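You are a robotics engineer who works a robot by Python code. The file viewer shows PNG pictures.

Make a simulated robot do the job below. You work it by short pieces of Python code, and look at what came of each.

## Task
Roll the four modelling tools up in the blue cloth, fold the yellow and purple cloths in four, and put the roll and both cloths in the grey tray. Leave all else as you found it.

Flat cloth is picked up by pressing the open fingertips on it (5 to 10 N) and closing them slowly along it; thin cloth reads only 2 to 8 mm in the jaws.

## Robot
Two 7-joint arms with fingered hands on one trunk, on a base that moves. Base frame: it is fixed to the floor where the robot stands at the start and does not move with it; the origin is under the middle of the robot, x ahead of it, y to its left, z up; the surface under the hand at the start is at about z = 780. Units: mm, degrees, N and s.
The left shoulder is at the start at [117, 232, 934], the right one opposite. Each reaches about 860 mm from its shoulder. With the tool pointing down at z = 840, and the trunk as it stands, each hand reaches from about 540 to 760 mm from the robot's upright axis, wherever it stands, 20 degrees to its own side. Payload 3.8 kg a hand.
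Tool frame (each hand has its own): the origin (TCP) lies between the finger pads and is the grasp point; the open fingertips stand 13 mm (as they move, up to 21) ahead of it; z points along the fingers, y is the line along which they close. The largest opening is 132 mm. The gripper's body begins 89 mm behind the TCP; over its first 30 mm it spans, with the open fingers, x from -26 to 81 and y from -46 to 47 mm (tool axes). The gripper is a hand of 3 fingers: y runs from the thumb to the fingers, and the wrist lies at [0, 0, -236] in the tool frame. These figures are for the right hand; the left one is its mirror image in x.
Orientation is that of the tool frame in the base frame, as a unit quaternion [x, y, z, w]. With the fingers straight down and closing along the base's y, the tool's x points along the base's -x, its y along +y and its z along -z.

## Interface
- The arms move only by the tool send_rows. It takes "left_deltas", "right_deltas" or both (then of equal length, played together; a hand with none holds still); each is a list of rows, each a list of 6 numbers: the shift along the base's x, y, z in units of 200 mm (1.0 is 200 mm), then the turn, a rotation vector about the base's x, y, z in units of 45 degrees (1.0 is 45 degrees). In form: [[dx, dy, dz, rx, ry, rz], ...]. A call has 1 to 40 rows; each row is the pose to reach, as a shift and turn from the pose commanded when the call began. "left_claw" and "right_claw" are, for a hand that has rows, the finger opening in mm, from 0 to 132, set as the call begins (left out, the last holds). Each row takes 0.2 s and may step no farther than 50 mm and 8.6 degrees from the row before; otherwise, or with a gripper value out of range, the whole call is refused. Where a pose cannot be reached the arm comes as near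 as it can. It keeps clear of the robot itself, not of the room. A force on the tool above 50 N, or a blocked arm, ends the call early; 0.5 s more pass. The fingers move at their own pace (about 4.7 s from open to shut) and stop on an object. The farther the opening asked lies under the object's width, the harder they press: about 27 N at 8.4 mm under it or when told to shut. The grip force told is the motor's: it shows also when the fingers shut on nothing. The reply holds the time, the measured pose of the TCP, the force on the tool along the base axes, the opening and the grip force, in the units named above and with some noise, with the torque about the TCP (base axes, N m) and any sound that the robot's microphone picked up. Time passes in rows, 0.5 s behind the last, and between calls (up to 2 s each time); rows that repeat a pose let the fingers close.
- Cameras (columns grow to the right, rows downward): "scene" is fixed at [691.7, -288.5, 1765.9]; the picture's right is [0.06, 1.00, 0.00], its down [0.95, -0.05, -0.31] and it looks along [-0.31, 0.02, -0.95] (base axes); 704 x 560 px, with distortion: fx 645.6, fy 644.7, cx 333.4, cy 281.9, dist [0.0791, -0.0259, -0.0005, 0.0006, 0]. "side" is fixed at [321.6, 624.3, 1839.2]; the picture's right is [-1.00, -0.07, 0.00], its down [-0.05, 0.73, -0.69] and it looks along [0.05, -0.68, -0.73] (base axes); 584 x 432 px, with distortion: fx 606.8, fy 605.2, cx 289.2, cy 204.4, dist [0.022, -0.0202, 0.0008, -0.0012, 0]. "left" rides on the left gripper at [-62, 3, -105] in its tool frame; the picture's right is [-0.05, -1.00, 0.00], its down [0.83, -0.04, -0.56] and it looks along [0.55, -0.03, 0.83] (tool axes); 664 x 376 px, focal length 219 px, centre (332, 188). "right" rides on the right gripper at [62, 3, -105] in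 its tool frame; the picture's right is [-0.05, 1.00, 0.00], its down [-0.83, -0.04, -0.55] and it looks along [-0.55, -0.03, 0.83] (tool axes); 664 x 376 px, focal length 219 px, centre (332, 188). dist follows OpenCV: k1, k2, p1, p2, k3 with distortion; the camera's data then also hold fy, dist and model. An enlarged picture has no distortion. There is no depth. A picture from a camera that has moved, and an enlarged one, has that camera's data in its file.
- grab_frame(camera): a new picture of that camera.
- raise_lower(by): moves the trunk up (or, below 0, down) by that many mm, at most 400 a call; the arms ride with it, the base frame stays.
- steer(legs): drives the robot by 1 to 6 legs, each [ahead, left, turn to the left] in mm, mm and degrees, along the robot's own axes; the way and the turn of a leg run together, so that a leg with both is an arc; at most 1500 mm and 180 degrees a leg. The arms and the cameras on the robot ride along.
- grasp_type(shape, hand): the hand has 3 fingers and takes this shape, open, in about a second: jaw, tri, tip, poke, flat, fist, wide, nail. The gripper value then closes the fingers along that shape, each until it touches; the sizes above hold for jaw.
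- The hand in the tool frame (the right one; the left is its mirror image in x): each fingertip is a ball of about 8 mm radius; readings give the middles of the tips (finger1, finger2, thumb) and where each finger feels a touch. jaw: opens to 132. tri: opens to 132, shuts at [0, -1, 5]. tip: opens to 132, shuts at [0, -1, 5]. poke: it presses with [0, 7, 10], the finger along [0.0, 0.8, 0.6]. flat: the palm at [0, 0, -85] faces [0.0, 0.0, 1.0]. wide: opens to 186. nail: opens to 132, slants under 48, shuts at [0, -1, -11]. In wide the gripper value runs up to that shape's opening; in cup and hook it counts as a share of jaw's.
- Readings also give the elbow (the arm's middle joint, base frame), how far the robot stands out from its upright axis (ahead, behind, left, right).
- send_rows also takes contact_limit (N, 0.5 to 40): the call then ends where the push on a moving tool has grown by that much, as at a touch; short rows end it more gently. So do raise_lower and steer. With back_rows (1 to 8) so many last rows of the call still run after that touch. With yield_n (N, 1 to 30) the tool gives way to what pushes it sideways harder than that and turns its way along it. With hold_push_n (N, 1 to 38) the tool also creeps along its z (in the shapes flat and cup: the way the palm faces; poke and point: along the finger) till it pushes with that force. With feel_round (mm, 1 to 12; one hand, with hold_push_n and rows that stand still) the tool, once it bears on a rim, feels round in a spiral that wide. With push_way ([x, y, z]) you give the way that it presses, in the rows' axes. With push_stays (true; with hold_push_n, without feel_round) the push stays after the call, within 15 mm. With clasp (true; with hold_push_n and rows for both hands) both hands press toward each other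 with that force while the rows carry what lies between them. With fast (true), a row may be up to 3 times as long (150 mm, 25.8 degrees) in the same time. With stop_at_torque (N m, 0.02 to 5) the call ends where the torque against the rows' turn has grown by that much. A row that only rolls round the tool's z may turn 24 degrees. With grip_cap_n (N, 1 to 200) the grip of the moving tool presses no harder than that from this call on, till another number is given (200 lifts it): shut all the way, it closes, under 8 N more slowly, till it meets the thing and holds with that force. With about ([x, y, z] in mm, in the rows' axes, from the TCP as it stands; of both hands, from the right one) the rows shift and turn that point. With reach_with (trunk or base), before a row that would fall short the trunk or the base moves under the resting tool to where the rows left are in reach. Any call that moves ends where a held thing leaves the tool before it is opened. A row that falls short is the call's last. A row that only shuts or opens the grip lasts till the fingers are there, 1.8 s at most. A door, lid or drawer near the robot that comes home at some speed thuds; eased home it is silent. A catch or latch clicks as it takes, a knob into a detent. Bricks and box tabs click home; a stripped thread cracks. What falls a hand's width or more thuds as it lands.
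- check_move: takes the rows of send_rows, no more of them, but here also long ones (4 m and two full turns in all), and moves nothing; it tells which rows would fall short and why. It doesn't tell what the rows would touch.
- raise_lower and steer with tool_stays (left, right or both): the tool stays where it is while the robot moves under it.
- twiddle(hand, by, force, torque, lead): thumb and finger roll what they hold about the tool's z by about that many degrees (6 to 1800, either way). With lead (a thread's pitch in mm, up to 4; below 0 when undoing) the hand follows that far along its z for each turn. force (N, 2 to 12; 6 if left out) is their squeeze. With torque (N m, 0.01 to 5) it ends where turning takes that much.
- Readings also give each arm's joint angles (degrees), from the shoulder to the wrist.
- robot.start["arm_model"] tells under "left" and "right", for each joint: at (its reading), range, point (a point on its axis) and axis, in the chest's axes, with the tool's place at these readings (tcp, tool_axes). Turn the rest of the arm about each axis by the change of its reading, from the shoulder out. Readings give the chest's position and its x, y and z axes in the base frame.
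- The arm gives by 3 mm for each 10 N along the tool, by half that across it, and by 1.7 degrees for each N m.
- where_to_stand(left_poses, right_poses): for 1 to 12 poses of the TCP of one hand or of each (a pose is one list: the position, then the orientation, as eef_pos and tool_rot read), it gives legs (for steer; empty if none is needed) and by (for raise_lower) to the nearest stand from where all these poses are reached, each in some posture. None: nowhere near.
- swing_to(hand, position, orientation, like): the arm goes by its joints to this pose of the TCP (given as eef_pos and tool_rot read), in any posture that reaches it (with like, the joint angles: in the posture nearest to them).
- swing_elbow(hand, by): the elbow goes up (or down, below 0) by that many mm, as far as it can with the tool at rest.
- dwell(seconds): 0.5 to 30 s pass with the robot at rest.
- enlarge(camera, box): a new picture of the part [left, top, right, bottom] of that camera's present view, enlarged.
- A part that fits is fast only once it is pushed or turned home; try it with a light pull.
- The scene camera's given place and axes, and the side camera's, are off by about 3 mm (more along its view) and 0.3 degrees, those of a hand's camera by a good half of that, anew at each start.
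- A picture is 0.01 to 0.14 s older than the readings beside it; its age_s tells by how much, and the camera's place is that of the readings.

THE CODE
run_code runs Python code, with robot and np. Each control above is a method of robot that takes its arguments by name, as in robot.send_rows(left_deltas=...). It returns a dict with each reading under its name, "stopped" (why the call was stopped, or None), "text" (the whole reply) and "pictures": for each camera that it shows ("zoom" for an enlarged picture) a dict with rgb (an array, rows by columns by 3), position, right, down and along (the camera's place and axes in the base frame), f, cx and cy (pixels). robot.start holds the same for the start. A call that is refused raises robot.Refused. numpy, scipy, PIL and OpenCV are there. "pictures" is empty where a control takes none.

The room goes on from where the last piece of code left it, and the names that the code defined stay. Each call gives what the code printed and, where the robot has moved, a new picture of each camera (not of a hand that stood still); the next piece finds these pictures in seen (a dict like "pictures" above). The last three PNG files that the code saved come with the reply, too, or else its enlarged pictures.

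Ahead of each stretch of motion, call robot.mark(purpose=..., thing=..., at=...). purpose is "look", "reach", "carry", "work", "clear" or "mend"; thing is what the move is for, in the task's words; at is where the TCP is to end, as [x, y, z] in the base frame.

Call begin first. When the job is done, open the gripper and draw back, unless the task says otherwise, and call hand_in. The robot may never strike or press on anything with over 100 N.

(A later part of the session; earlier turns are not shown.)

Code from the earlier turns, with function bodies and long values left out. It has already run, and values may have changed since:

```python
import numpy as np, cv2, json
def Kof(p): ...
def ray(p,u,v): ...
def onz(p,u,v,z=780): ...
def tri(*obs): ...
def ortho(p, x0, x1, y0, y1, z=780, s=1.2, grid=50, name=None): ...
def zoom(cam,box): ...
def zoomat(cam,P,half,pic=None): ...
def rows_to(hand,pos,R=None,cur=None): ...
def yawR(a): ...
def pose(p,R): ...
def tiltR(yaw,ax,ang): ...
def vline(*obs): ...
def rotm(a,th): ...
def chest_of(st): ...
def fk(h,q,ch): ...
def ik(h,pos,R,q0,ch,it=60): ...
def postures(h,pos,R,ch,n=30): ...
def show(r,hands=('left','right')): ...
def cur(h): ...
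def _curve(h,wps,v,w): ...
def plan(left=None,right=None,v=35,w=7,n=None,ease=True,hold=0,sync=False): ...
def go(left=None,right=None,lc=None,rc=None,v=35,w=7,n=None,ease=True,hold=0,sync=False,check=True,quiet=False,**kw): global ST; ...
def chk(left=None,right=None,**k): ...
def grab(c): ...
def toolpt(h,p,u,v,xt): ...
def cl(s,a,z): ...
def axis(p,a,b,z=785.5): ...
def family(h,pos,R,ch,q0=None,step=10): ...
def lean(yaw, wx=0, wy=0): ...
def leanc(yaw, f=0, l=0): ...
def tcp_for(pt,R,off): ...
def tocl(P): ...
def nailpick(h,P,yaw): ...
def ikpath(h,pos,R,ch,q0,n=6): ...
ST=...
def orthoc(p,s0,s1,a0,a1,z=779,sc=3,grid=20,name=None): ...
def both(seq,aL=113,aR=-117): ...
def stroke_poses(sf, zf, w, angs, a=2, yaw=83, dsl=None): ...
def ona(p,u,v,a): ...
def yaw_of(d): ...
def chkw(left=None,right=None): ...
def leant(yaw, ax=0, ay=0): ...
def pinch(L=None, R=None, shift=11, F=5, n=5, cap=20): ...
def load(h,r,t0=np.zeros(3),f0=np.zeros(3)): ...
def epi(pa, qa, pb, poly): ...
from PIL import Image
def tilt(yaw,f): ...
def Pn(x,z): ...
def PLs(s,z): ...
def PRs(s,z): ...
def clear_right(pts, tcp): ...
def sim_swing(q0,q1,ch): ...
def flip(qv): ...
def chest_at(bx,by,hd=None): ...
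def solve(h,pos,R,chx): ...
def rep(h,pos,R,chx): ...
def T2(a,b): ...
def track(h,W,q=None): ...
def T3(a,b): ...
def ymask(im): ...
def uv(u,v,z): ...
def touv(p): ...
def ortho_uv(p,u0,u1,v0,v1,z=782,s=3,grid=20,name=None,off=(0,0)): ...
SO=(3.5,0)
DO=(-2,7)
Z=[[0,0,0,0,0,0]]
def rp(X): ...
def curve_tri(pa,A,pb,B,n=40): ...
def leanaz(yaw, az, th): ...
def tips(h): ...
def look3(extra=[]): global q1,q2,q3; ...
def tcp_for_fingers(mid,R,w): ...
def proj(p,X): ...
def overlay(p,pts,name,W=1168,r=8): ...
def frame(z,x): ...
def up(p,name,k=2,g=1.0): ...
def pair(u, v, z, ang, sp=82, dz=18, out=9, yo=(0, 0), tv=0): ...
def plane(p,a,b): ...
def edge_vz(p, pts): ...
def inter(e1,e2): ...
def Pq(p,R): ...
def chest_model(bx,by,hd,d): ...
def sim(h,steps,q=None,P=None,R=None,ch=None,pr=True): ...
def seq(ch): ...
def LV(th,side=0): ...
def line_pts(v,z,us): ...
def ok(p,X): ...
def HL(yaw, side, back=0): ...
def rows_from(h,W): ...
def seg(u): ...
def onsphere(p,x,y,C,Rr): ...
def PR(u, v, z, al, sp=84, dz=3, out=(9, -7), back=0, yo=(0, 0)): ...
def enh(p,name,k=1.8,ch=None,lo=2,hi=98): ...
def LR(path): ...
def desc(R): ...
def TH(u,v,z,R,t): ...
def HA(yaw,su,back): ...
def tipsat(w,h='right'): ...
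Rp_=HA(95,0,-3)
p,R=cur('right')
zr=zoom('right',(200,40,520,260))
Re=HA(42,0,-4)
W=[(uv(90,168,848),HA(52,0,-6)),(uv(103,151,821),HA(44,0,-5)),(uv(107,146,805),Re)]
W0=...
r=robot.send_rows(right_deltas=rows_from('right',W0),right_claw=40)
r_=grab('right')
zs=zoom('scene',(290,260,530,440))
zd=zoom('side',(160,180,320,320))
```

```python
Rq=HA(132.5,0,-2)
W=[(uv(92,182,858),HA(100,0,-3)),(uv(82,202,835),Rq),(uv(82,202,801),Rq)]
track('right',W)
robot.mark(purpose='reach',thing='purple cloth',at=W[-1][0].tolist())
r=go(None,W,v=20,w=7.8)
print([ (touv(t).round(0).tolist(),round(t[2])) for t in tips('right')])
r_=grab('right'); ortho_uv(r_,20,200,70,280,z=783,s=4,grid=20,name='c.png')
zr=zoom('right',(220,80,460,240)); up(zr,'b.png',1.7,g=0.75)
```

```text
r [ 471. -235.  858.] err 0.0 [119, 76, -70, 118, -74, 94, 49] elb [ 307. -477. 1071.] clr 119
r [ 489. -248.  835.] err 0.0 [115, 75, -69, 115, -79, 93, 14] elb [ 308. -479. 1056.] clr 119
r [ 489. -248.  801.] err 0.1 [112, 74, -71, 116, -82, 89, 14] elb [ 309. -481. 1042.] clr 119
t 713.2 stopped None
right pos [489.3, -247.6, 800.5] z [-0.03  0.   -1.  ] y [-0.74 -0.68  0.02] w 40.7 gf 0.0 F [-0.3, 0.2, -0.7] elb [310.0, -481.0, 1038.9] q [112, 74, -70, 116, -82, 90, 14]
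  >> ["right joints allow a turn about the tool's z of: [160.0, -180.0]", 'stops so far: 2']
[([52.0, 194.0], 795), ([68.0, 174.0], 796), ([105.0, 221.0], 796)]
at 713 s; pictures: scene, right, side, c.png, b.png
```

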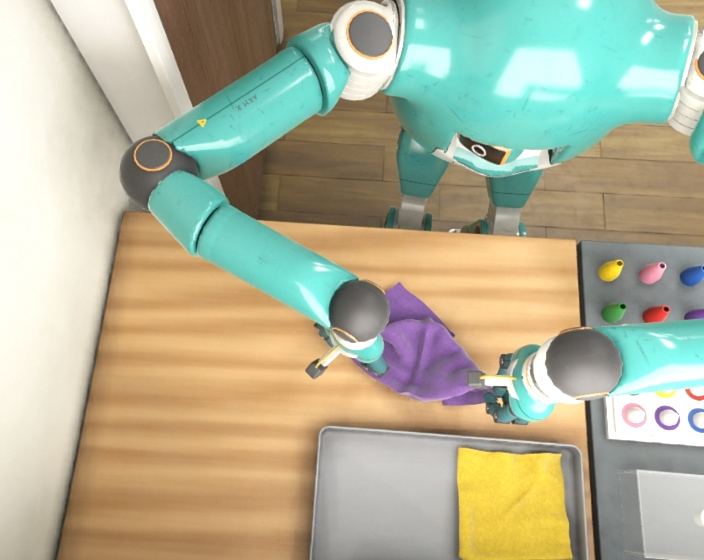

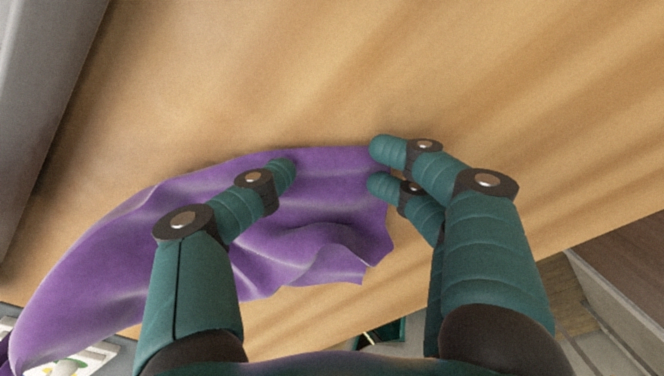

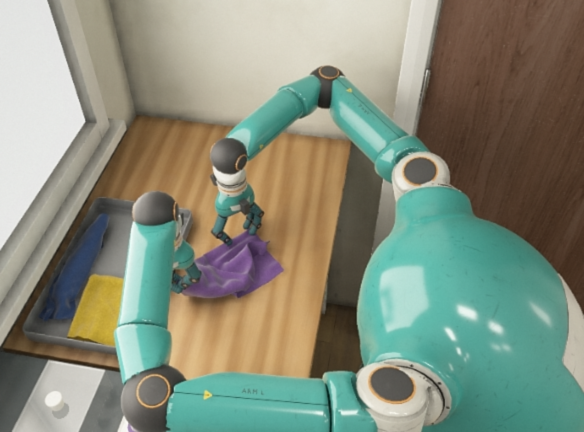

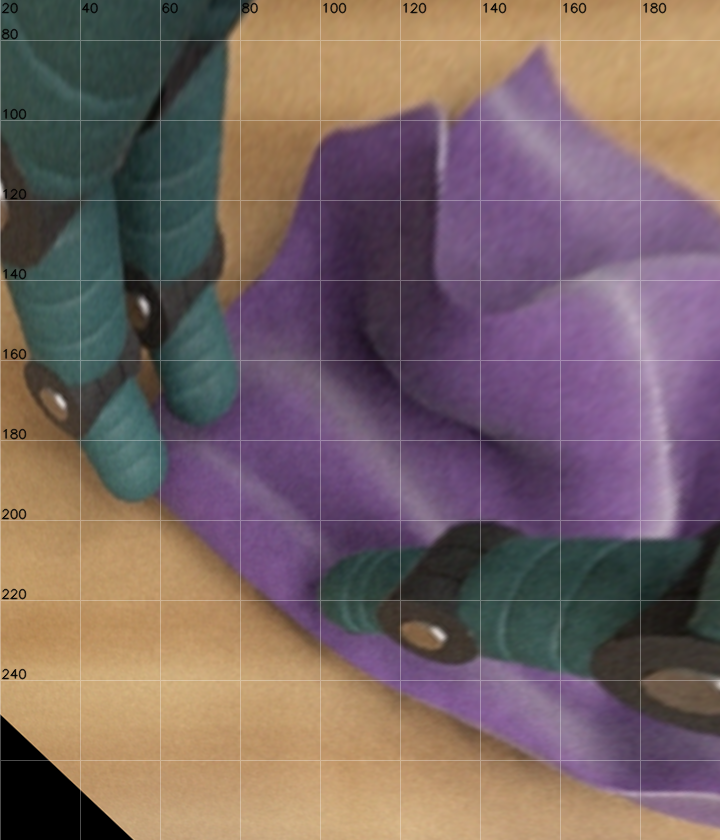

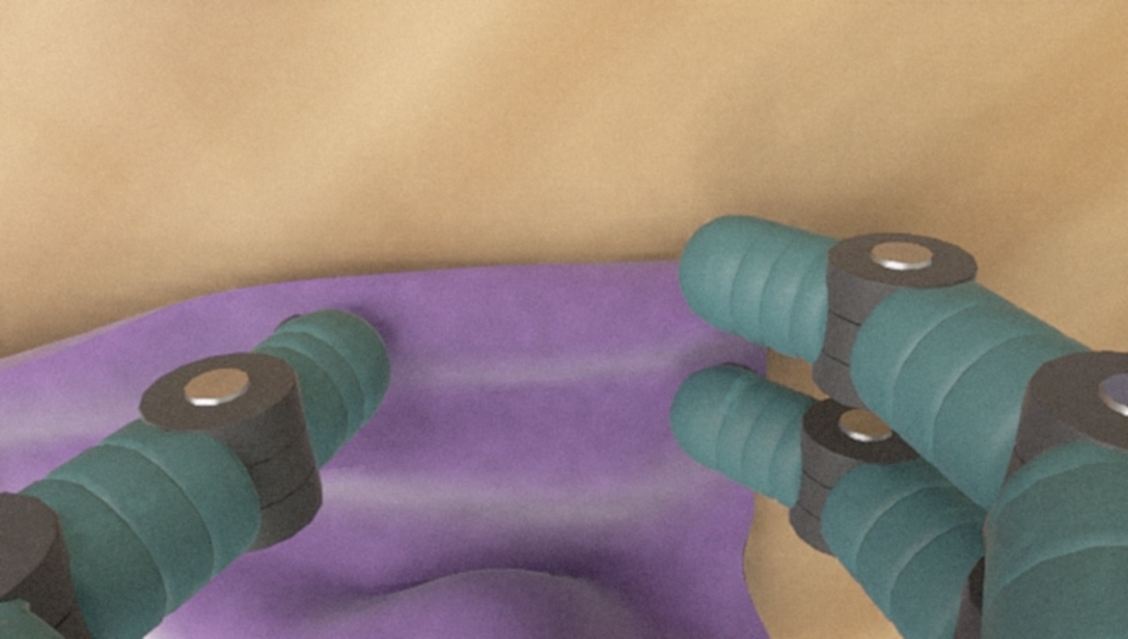

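```python
W=[(uv(84,204,799),Rq),(uv(85,205,797),Rq)]+[(uv(85,205,796),Rq)]*3
robot.mark(purpose='reach',thing='purple cloth',at=W[-1][0].tolist())
r=robot.send_rows(right_deltas=rows_from('right',W),hold_push_n=6); ST.update(r); show(r,['right'])
r=robot.send_rows(right_deltas=Z*9,right_claw=0,hold_push_n=6,grip_cap_n=20); ST.update(r); show(r,['right'])
print(ST['right_fingertips'],ST['left_fingertips'])
zr=zoom('right',(220,80,460,240)); up(zr,'b.png',1.7,g=0.75)
zd=zoom('side',(160,180,320,320)); up(zd,'a.png',1.6)
```

```text
t 714.3 stopped None
right pos [492.9, -244.7, 795.0] z [-0.03  0.   -1.  ] y [-0.74 -0.67  0.02] w 40.7 gf 0.1 F [-1.1, -0.2, 6.4] elb [312.9, -479.1, 1034.9] q [111, 74, -71, 115, -83, 89, 14]
t 718.5 stopped None
right pos [493.3, -244.3, 795.1] z [-0.04  0.01 -1.  ] y [-0.74 -0.67  0.02] w 0.0 gf 20.2 F [-0.3, 1.4, 6.0] elb [312.9, -479.1, 1034.9] q [111, 74, -70, 115, -83, 89, 14]
[[12.2, -3.6, 2.2], [-12.7, 5.4, 4.9], [0.9, -7.1, 3.2]] [[-11.4, 3.7, 6.9], [12.1, 0.3, 3.2], [0.5, -5.4, 4.7]]
at 719 s; pictures: scene, right, side, b.png, a.png
```

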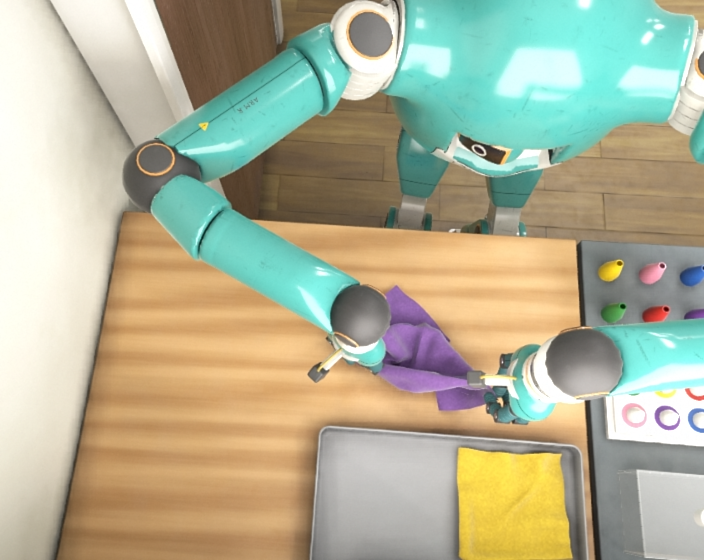

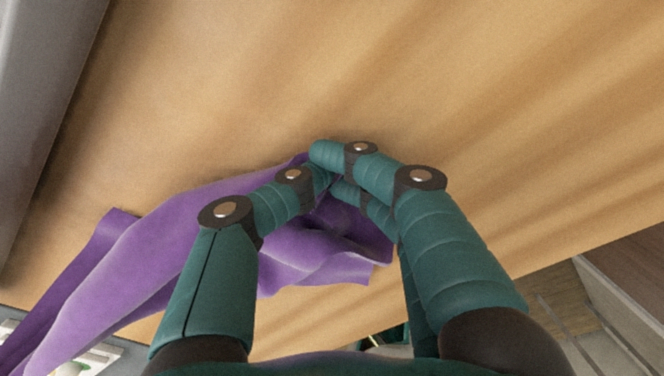

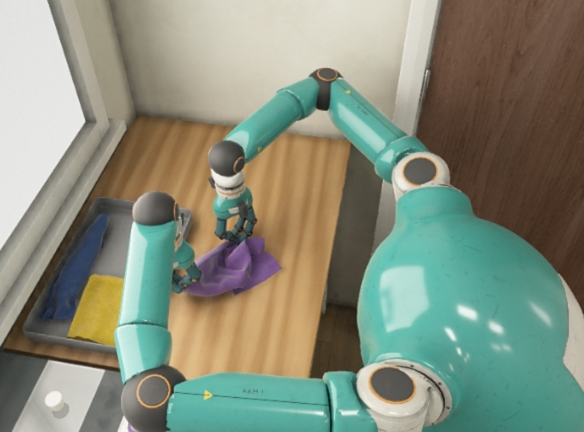

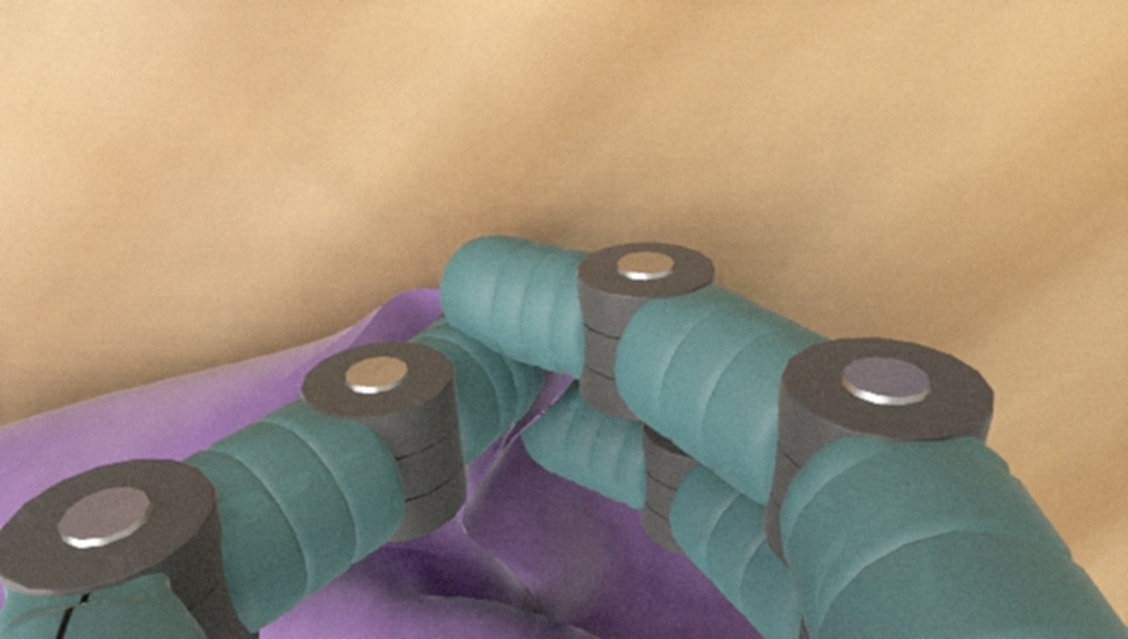

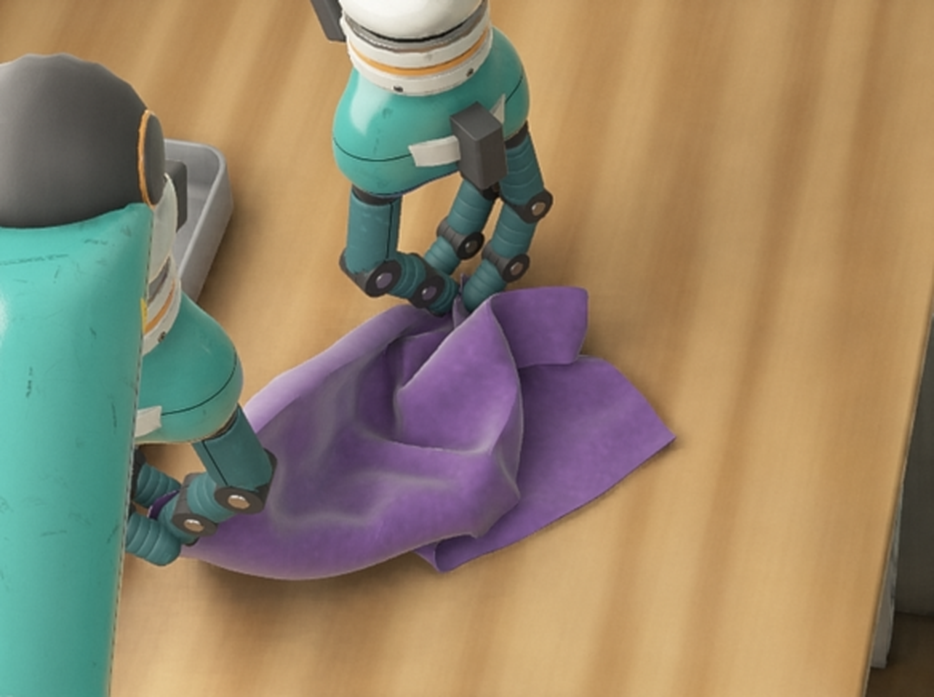

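```python
pl,Rl=cur('left'); pr,Rr=cur('right')
def PAIR(cu,cv,zc,sl,dz,L,yr,yl,back=0,sr=0,sl_=4):
    h=np.sqrt(L*L-dz*dz)/2; a=np.radians(sl); e=np.array([np.cos(a),-np.sin(a)])
    return (uv(cu+e[0]*h,cv+e[1]*h,zc+dz/2),HA(yl,sl_,back)),(uv(cu-e[0]*h,cv-e[1]*h,zc-dz/2),HA(yr,sr,back))
c=touv((pl+pr)/2); print(c,np.linalg.norm(pl-pr))
P=[PAIR(185,232,853,-15,50,219,140,-97,-2,0,5),PAIR(182,205,900,-6,18,217,160,-95,-4,0,4),PAIR(177,150,940,7,4,216,178,-88,-6,0,2),PAIR(174,108,958,15,0,216,188,-82,-8,0,0)]
d=np.array([np.sin(np.radians(15)),np.cos(np.radians(15))])
LAY=[PAIR(174+d[0]*s,108+d[1]*s,z,15,0,216,188,-82,b,0,0) for s,z,b in[(18,945,-7),(50,930,-4),(84,910,0),(116,882,4),(141,848,8),(156,812,10)]]
track('left',[x[0] for x in P+LAY]); track('right',[x[1] for x in P+LAY])
chkw([x[0] for x in P+LAY],[x[1] for x in P+LAY])
```

```text
[184.99265 236.077  ] 220.51027186958888
l [572. -50. 878.] err 0.0 [122, 46, -63, 92, -81, 98, -101] elb [ 530.  255. 1045.] 
l [529. -43. 909.] err 0.0 [124, 47, -61, 98, -75, 101, -92] elb [ 528.  258. 1062.] 
l [450. -39. 942.] err 0.0 [129, 46, -59, 107, -66, 103, -71] elb [ 523.  248. 1088.] 
l [393. -38. 958.] err 0.0 [134, 43, -59, 112, -59, 101, -56] elb [ 517.  230. 1109.] 
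l [410. -35. 945.] err 0.0 [132, 44, -60, 112, -62, 102, -59] elb [ 520.  238. 1100.] 
l [442. -31. 930.] err 0.1 [130, 46, -61, 111, -67, 102, -63] elb [ 522.  250. 1092.] 
l [476. -26. 910.] err 0.1 [128, 48, -63, 111, -74, 101, -67] elb [ 524.  262. 1081.] 
l [507. -22. 882.] err 0.1 [125, 50, -66, 111, -81, 99, -70] elb [ 525.  273. 1067.] 
l [532. -18. 848.] err 0.1 [122, 51, -68, 113, -89, 96, -72] elb [ 527.  282. 1050.] 
l [547. -16. 812.] err 0.1 [118, 51, -71, 113, -95, 93, -73] elb [ 528.  287. 1031.] 
r [ 492. -248.  828.] err 0.1 [114, 75, -68, 115, -80, 93, 6] elb [ 310. -479. 1049.] clr 120
r [ 480. -254.  891.] err 0.0 [119, 76, -64, 112, -72, 101, -15] elb [ 304. -478. 1071.] clr 117
r [ 449. -255.  938.] err 0.0 [122, 78, -60, 113, -64, 107, -30] elb [ 294. -481. 1087.] clr 110
r [ 422. -252.  958.] err 0.1 [124, 79, -57, 115, -59, 110, -36] elb [ 288. -483. 1094.] clr 105
r [ 440. -249.  945.] err 0.0 [122, 77, -58, 114, -62, 109, -38] elb [ 297. -479. 1088.] clr 112
r [ 472. -245.  930.] err 0.0 [121, 74, -59, 111, -68, 107, -40] elb [ 310. -471. 1080.] clr 124
r [ 506. -240.  910.] err 0.1 [120, 72, -61, 109, -75, 103, -42] elb [ 323. -464. 1071.] clr 134
r [ 537. -236.  882.] err 0.1 [117, 69, -63, 107, -82, 99, -43] elb [ 333. -458. 1058.] clr 142
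r [ 562. -232.  848.] err 0.1 [114, 68, -65, 107, -89, 93, -43] elb [ 339. -456. 1042.] clr 146
r [ 577. -230.  812.] err 0.1 [111, 66, -67, 107, -95, 89, -43] elb [ 344. -453. 1025.] clr 149
every row is in reach
at 719 s; pictures: scene, side
```

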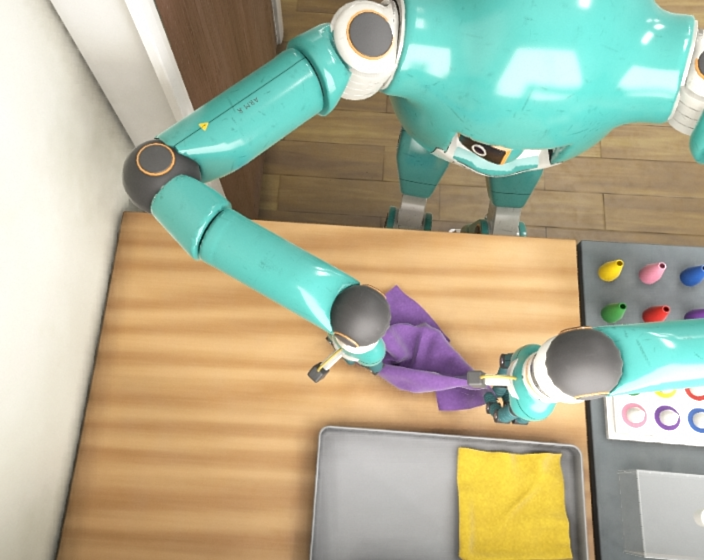

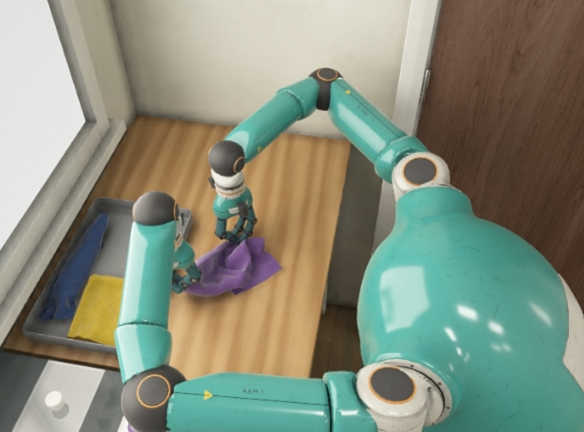

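```python
robot.mark(purpose='mend',thing='purple cloth',at=P[-1][1][0].tolist())
r=go([x[0] for x in P],[x[1] for x in P],v=16,w=5,sync=True,hold=3)
print(ST['right_fingertips'],ST['left_fingertips'])
zs=zoom('scene',(300,190,540,380)); up(zs,'b.png',1.4,g=0.85)
zd=zoom('side',(190,150,370,320)); up(zd,'a.png',1.6,g=0.85)
```

```text
t 722.6 stopped None
left pos [392.9, -37.9, 957.3] z [-0.14  0.02 -0.99] y [ 0.98  0.14 -0.13] w 0.0 gf 20.3 F [-0.5, -0.1, -0.9] elb [513.1, 236.0, 1122.9] q [136, 45, -62, 112, -58, 99, -58]
right pos [421.7, -252.5, 954.8] z [-0.14  0.01 -0.99] y [ 0.14 -0.99 -0.03] w 0.0 gf 19.8 F [-0.3, 0.3, -0.8] elb [282.0, -484.2, 1102.2] q [126, 80, -61, 116, -58, 108, -38]
  >> ["left joints allow a turn about the tool's z of: [120.0, -250.0]", "right joints allow a turn about the tool's z of: [220.0, -140.0]", 'stops so far: 2']
[[11.9, -5.1, 2.0], [-12.7, 5.4, 4.9], [0.9, -7.1, 3.2]] [[-12.6, 4.6, 6.5], [12.1, 0.3, 3.2], [0.5, -5.4, 4.7]]
at 723 s; pictures: scene, right, left, side, b.png, a.png
```

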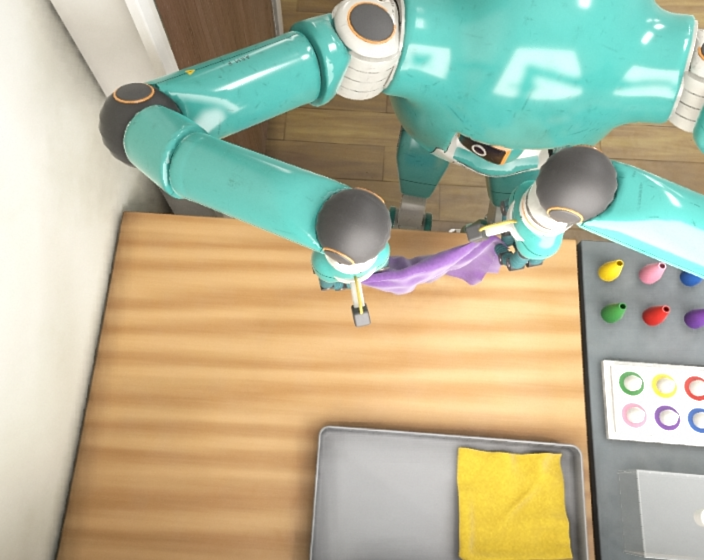

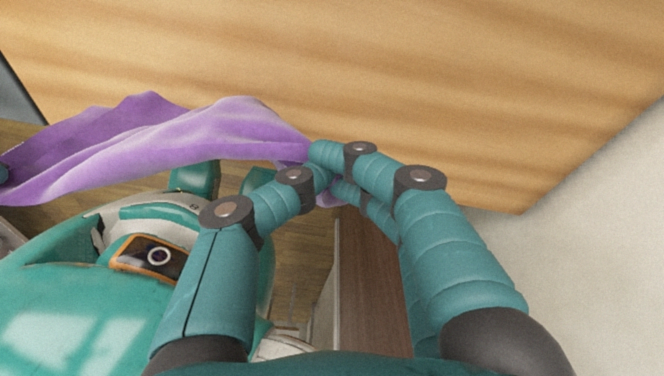

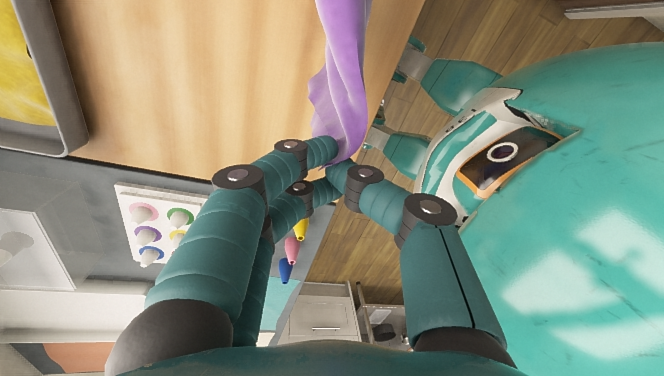

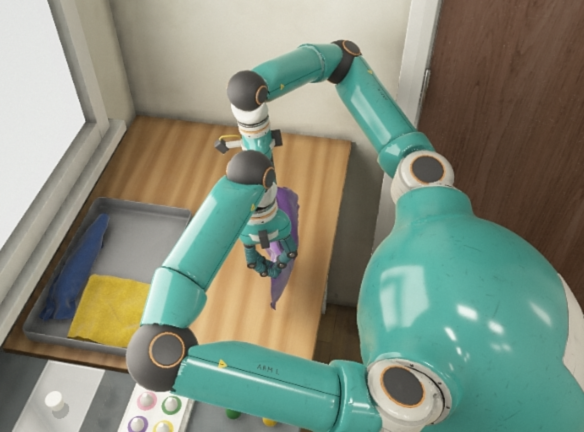

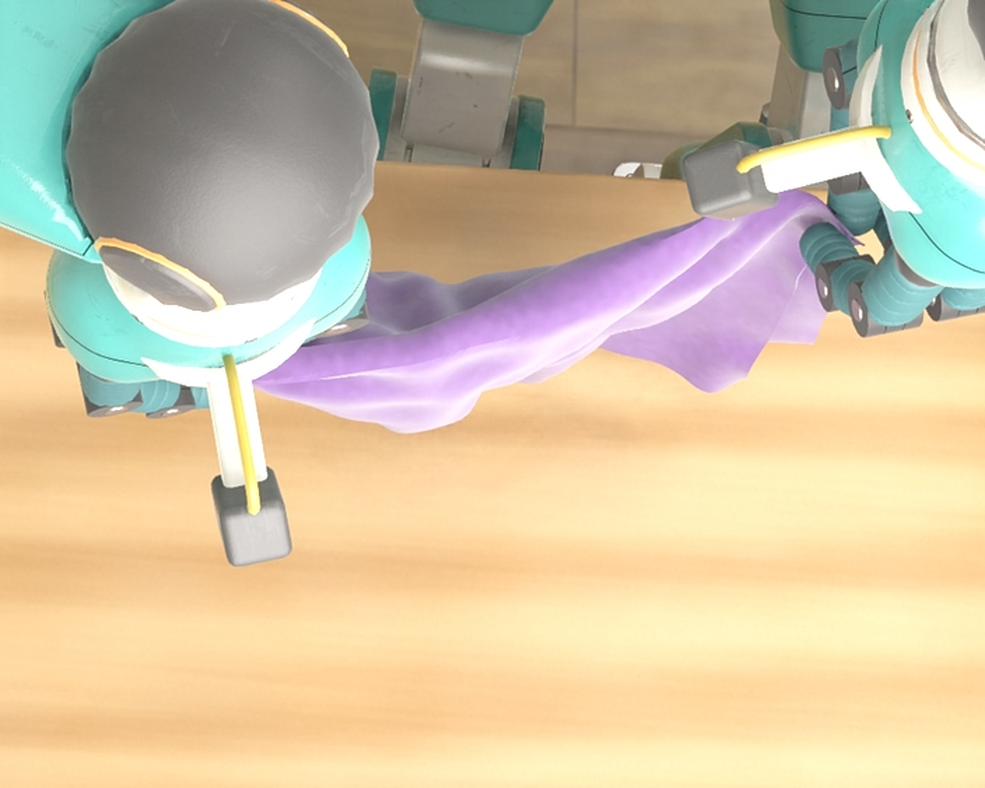

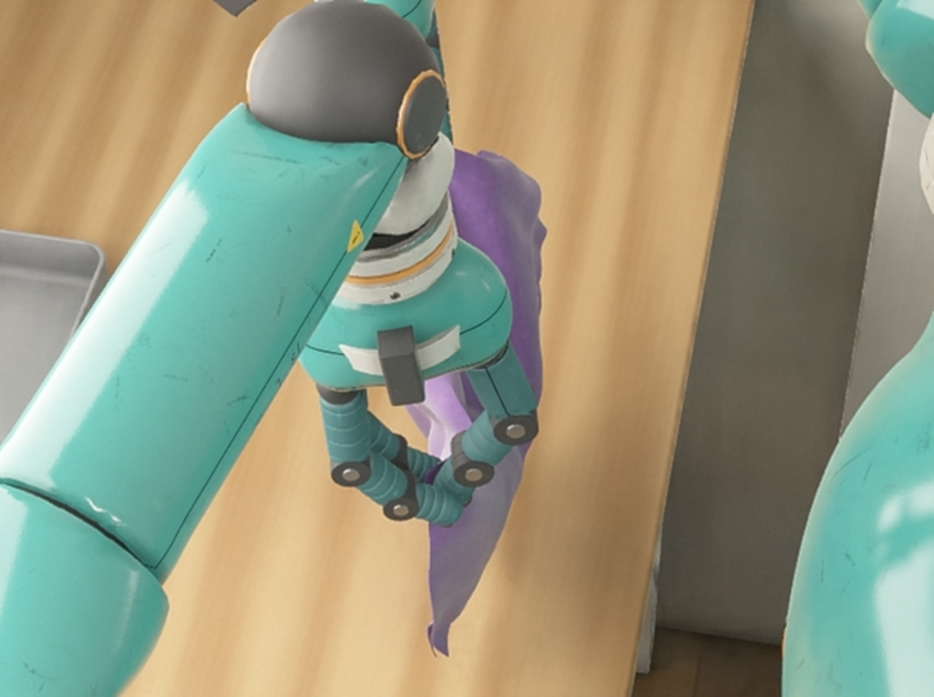

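```python
zr=zoom('right',(0,70,400,260)); up(zr,'b.png',1.8,g=1.1)
zl=zoom('left',(230,0,450,190)); up(zl,'a.png',1.6,g=1.1)
zd=zoom('side',(235,170,325,260)); up(zd,'c.png',1.6,g=0.85)
```

```text
at 723 s; pictures: b.png, a.png, c.png
```

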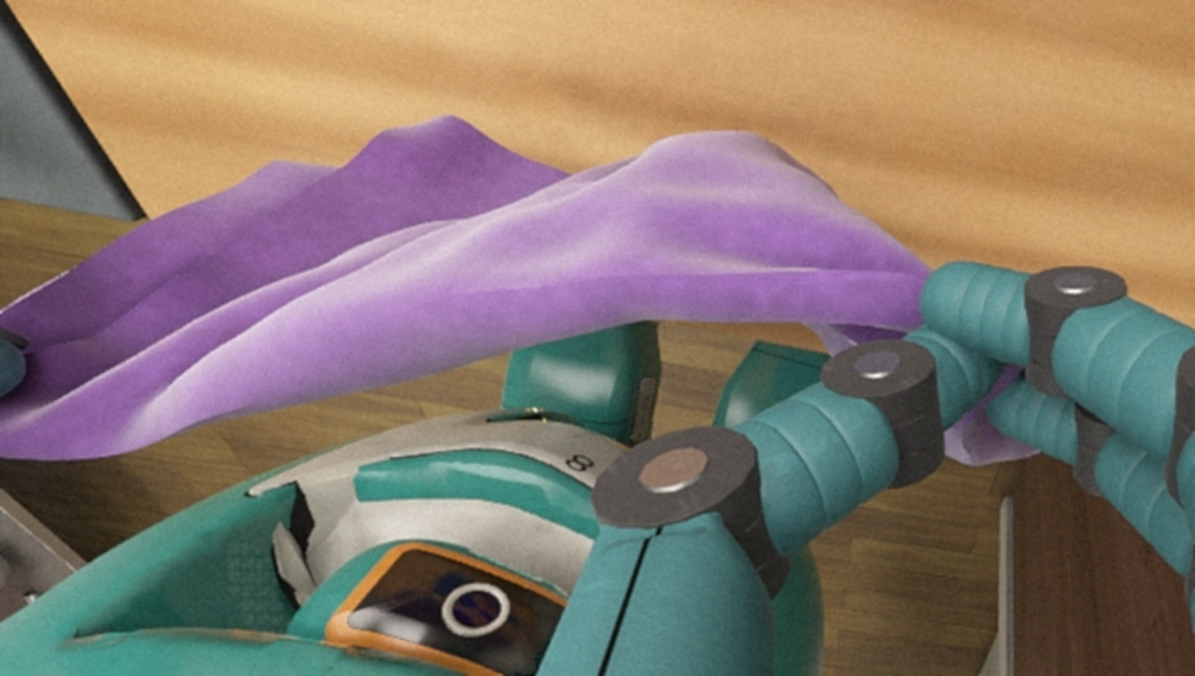

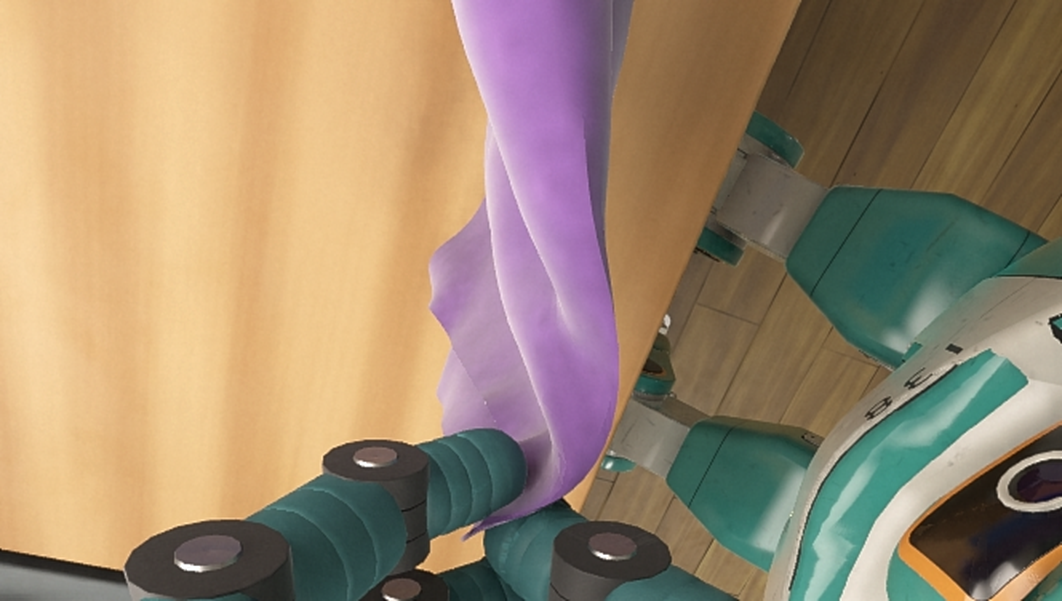

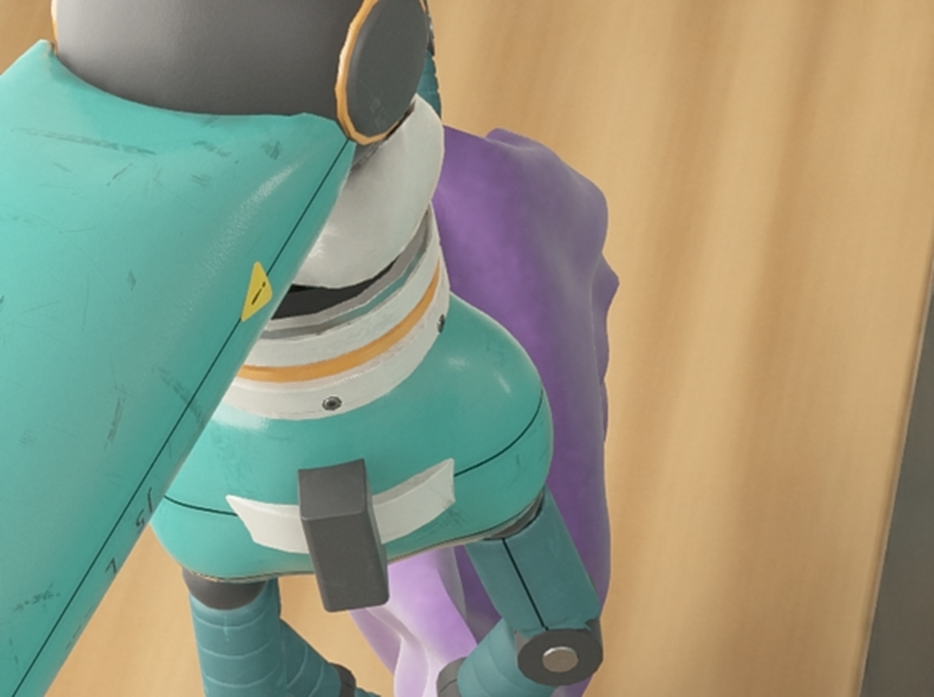

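```python
def SW(s,z,b,L=217): return PAIR(174+d[0]*s,108+d[1]*s,z,15,0,L,188,-82,b,0,0)
LAY=[SW(*x) for x in[(-18,950,-8),(-27,939,-8),(-12,927,-7),(20,914,-5),(55,897,-2),(90,872,1),(120,843,4),(141,819,6),(150,806,7)]]
track('right',[x[1] for x in LAY][:3])
robot.mark(purpose='mend',thing='purple cloth',at=LAY[-1][1][0].tolist())
r=go([x[0] for x in LAY],[x[1] for x in LAY],v=15,w=5,sync=True)
print(ST['right_fingertips'],ST['left_fingertips'])
zs=zoom('scene',(310,230,570,440)); ortho_uv(zs,20,370,40,330,z=783,s=3,grid=20,name='b.png',off=SO)
zd=zoom('side',(170,190,340,340)); up(zd,'a.png',1.6,g=0.85)
```

```text
r [ 405. -255.  950.] err 0.0 [126, 83, -61, 120, -57, 107, -36] elb [ 269. -492. 1102.] clr 91
r [ 396. -256.  939.] err 0.0 [124, 84, -61, 123, -57, 105, -36] elb [ 262. -497. 1099.] clr 84
r [ 411. -254.  927.] err 0.0 [123, 83, -62, 122, -60, 104, -37] elb [ 270. -494. 1094.] clr 90
t 727.3 stopped None
left pos [541.5, -16.2, 806.8] z [ 0.12 -0.01 -0.99] y [0.98 0.14 0.12] w 0.0 gf 20.0 F [-0.5, 0.0, -0.8] elb [526.8, 285.0, 1045.1] q [121, 51, -76, 112, -91, 89, -74]
right pos [571.3, -231.2, 805.8] z [ 0.12 -0.01 -0.99] y [ 0.13 -0.99  0.03] w 0.0 gf 19.5 F [-0.5, 0.4, -0.5] elb [343.9, -452.0, 1034.1] q [114, 66, -71, 105, -91, 87, -44]
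  >> ["left joints allow a turn about the tool's z of: [90.0, -240.0]", "right joints allow a turn about the tool's z of: [210.0, -120.0]", 'stops so far: 2']
[[11.9, -4.3, 2.3], [-12.7, 5.4, 4.9], [0.9, -7.1, 3.2]] [[-12.6, 4.6, 6.5], [12.1, 0.3, 3.2], [0.5, -5.4, 4.7]]
at 727 s; pictures: scene, right, left, side, b.png, a.png
```

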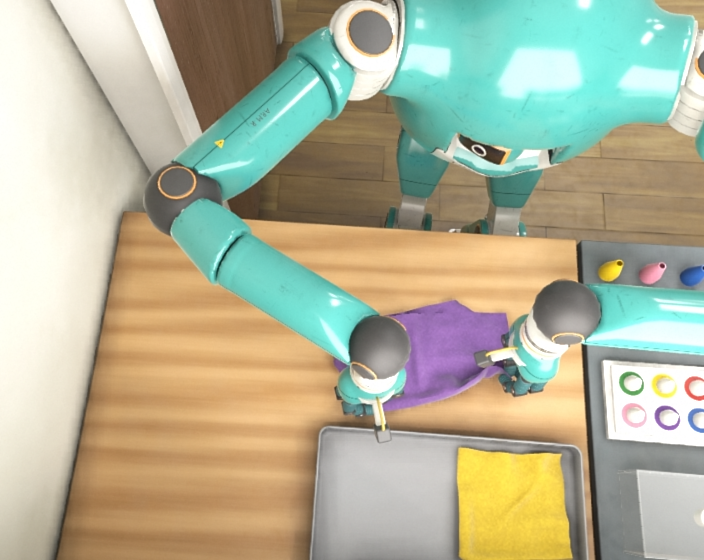

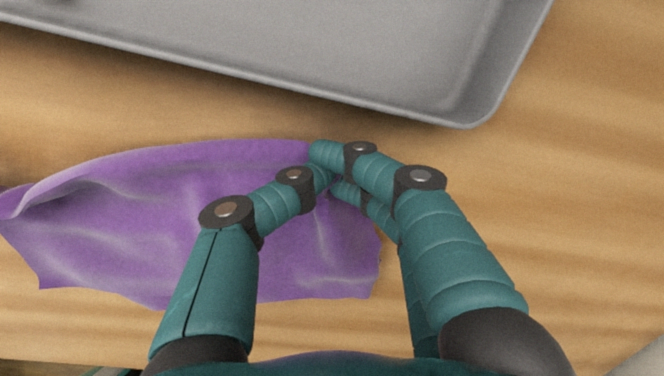

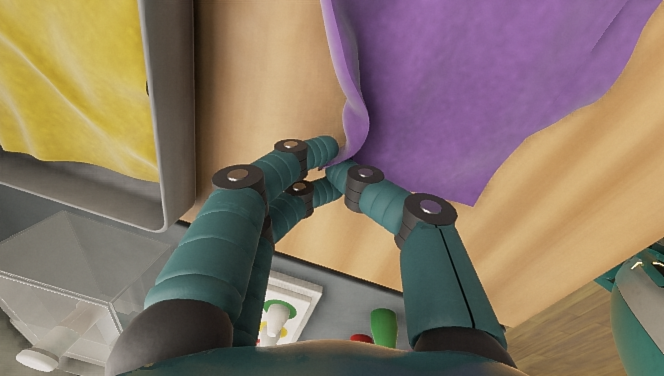

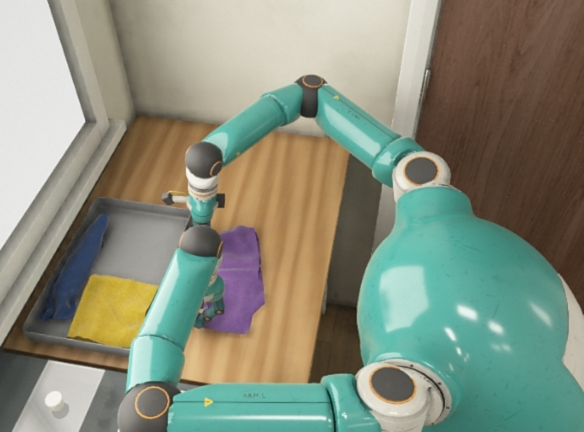

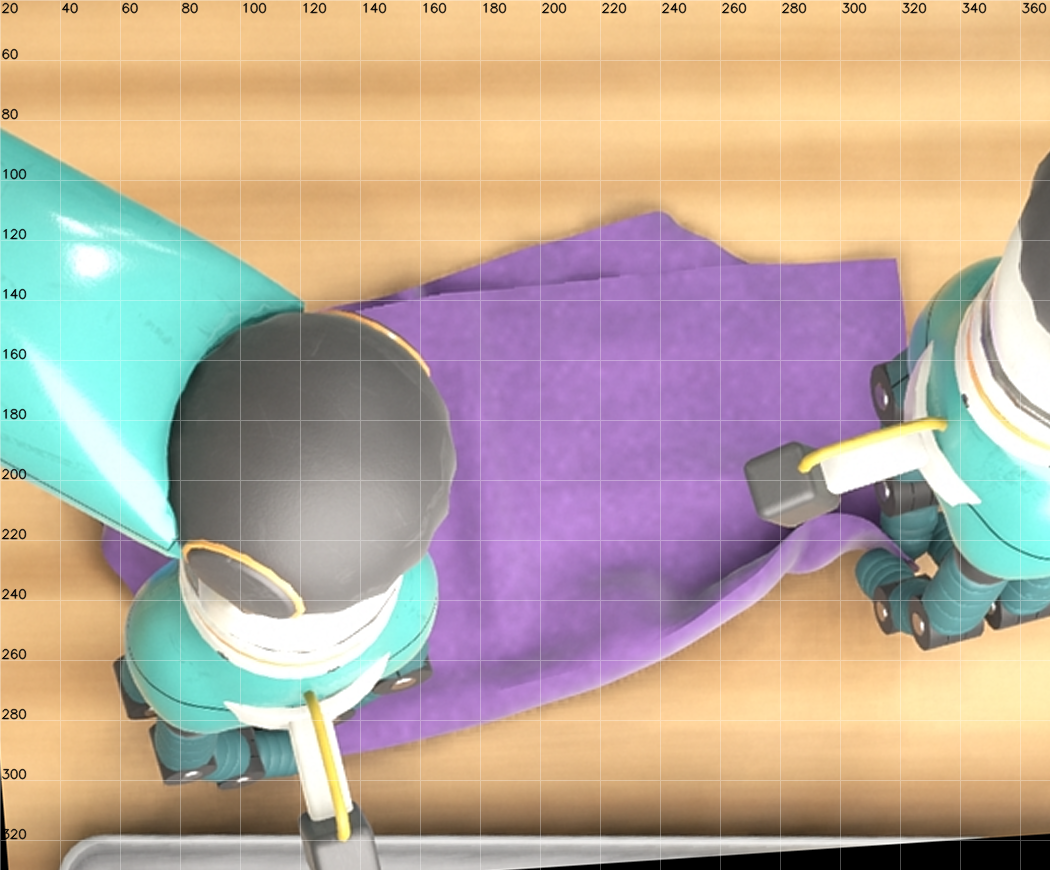

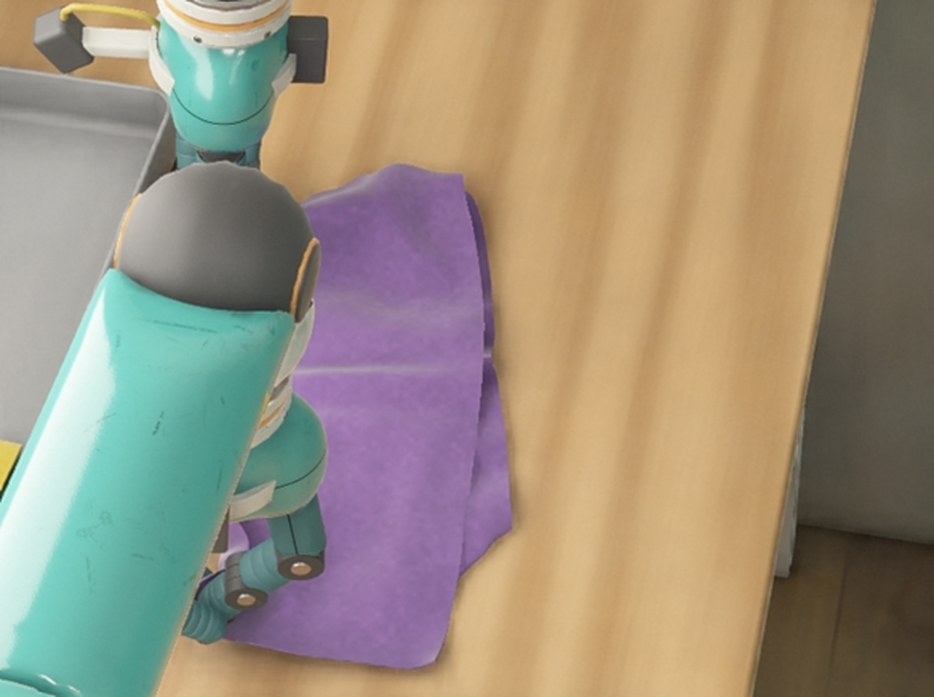

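```python
l=grab('left'); r_=grab('right')
zd=zoom('side',(200,210,290,345)); 
a=ortho_uv(zd,20,370,60,260,z=782,s=3.3,grid=20,off=DO); b=ortho_uv(r_,20,370,60,320,z=783,s=3.3,grid=20)
Image.fromarray(np.vstack([a,b])).save('a.png')
ortho_uv(l,170,370,60,280,z=782,s=4,grid=20,name='b.png')
zl=zoom('left',(440,0,664,220)); up(zl,'c.png',1.6,g=0.8)
```

```text
at 727 s; pictures: a.png, b.png, c.png
```

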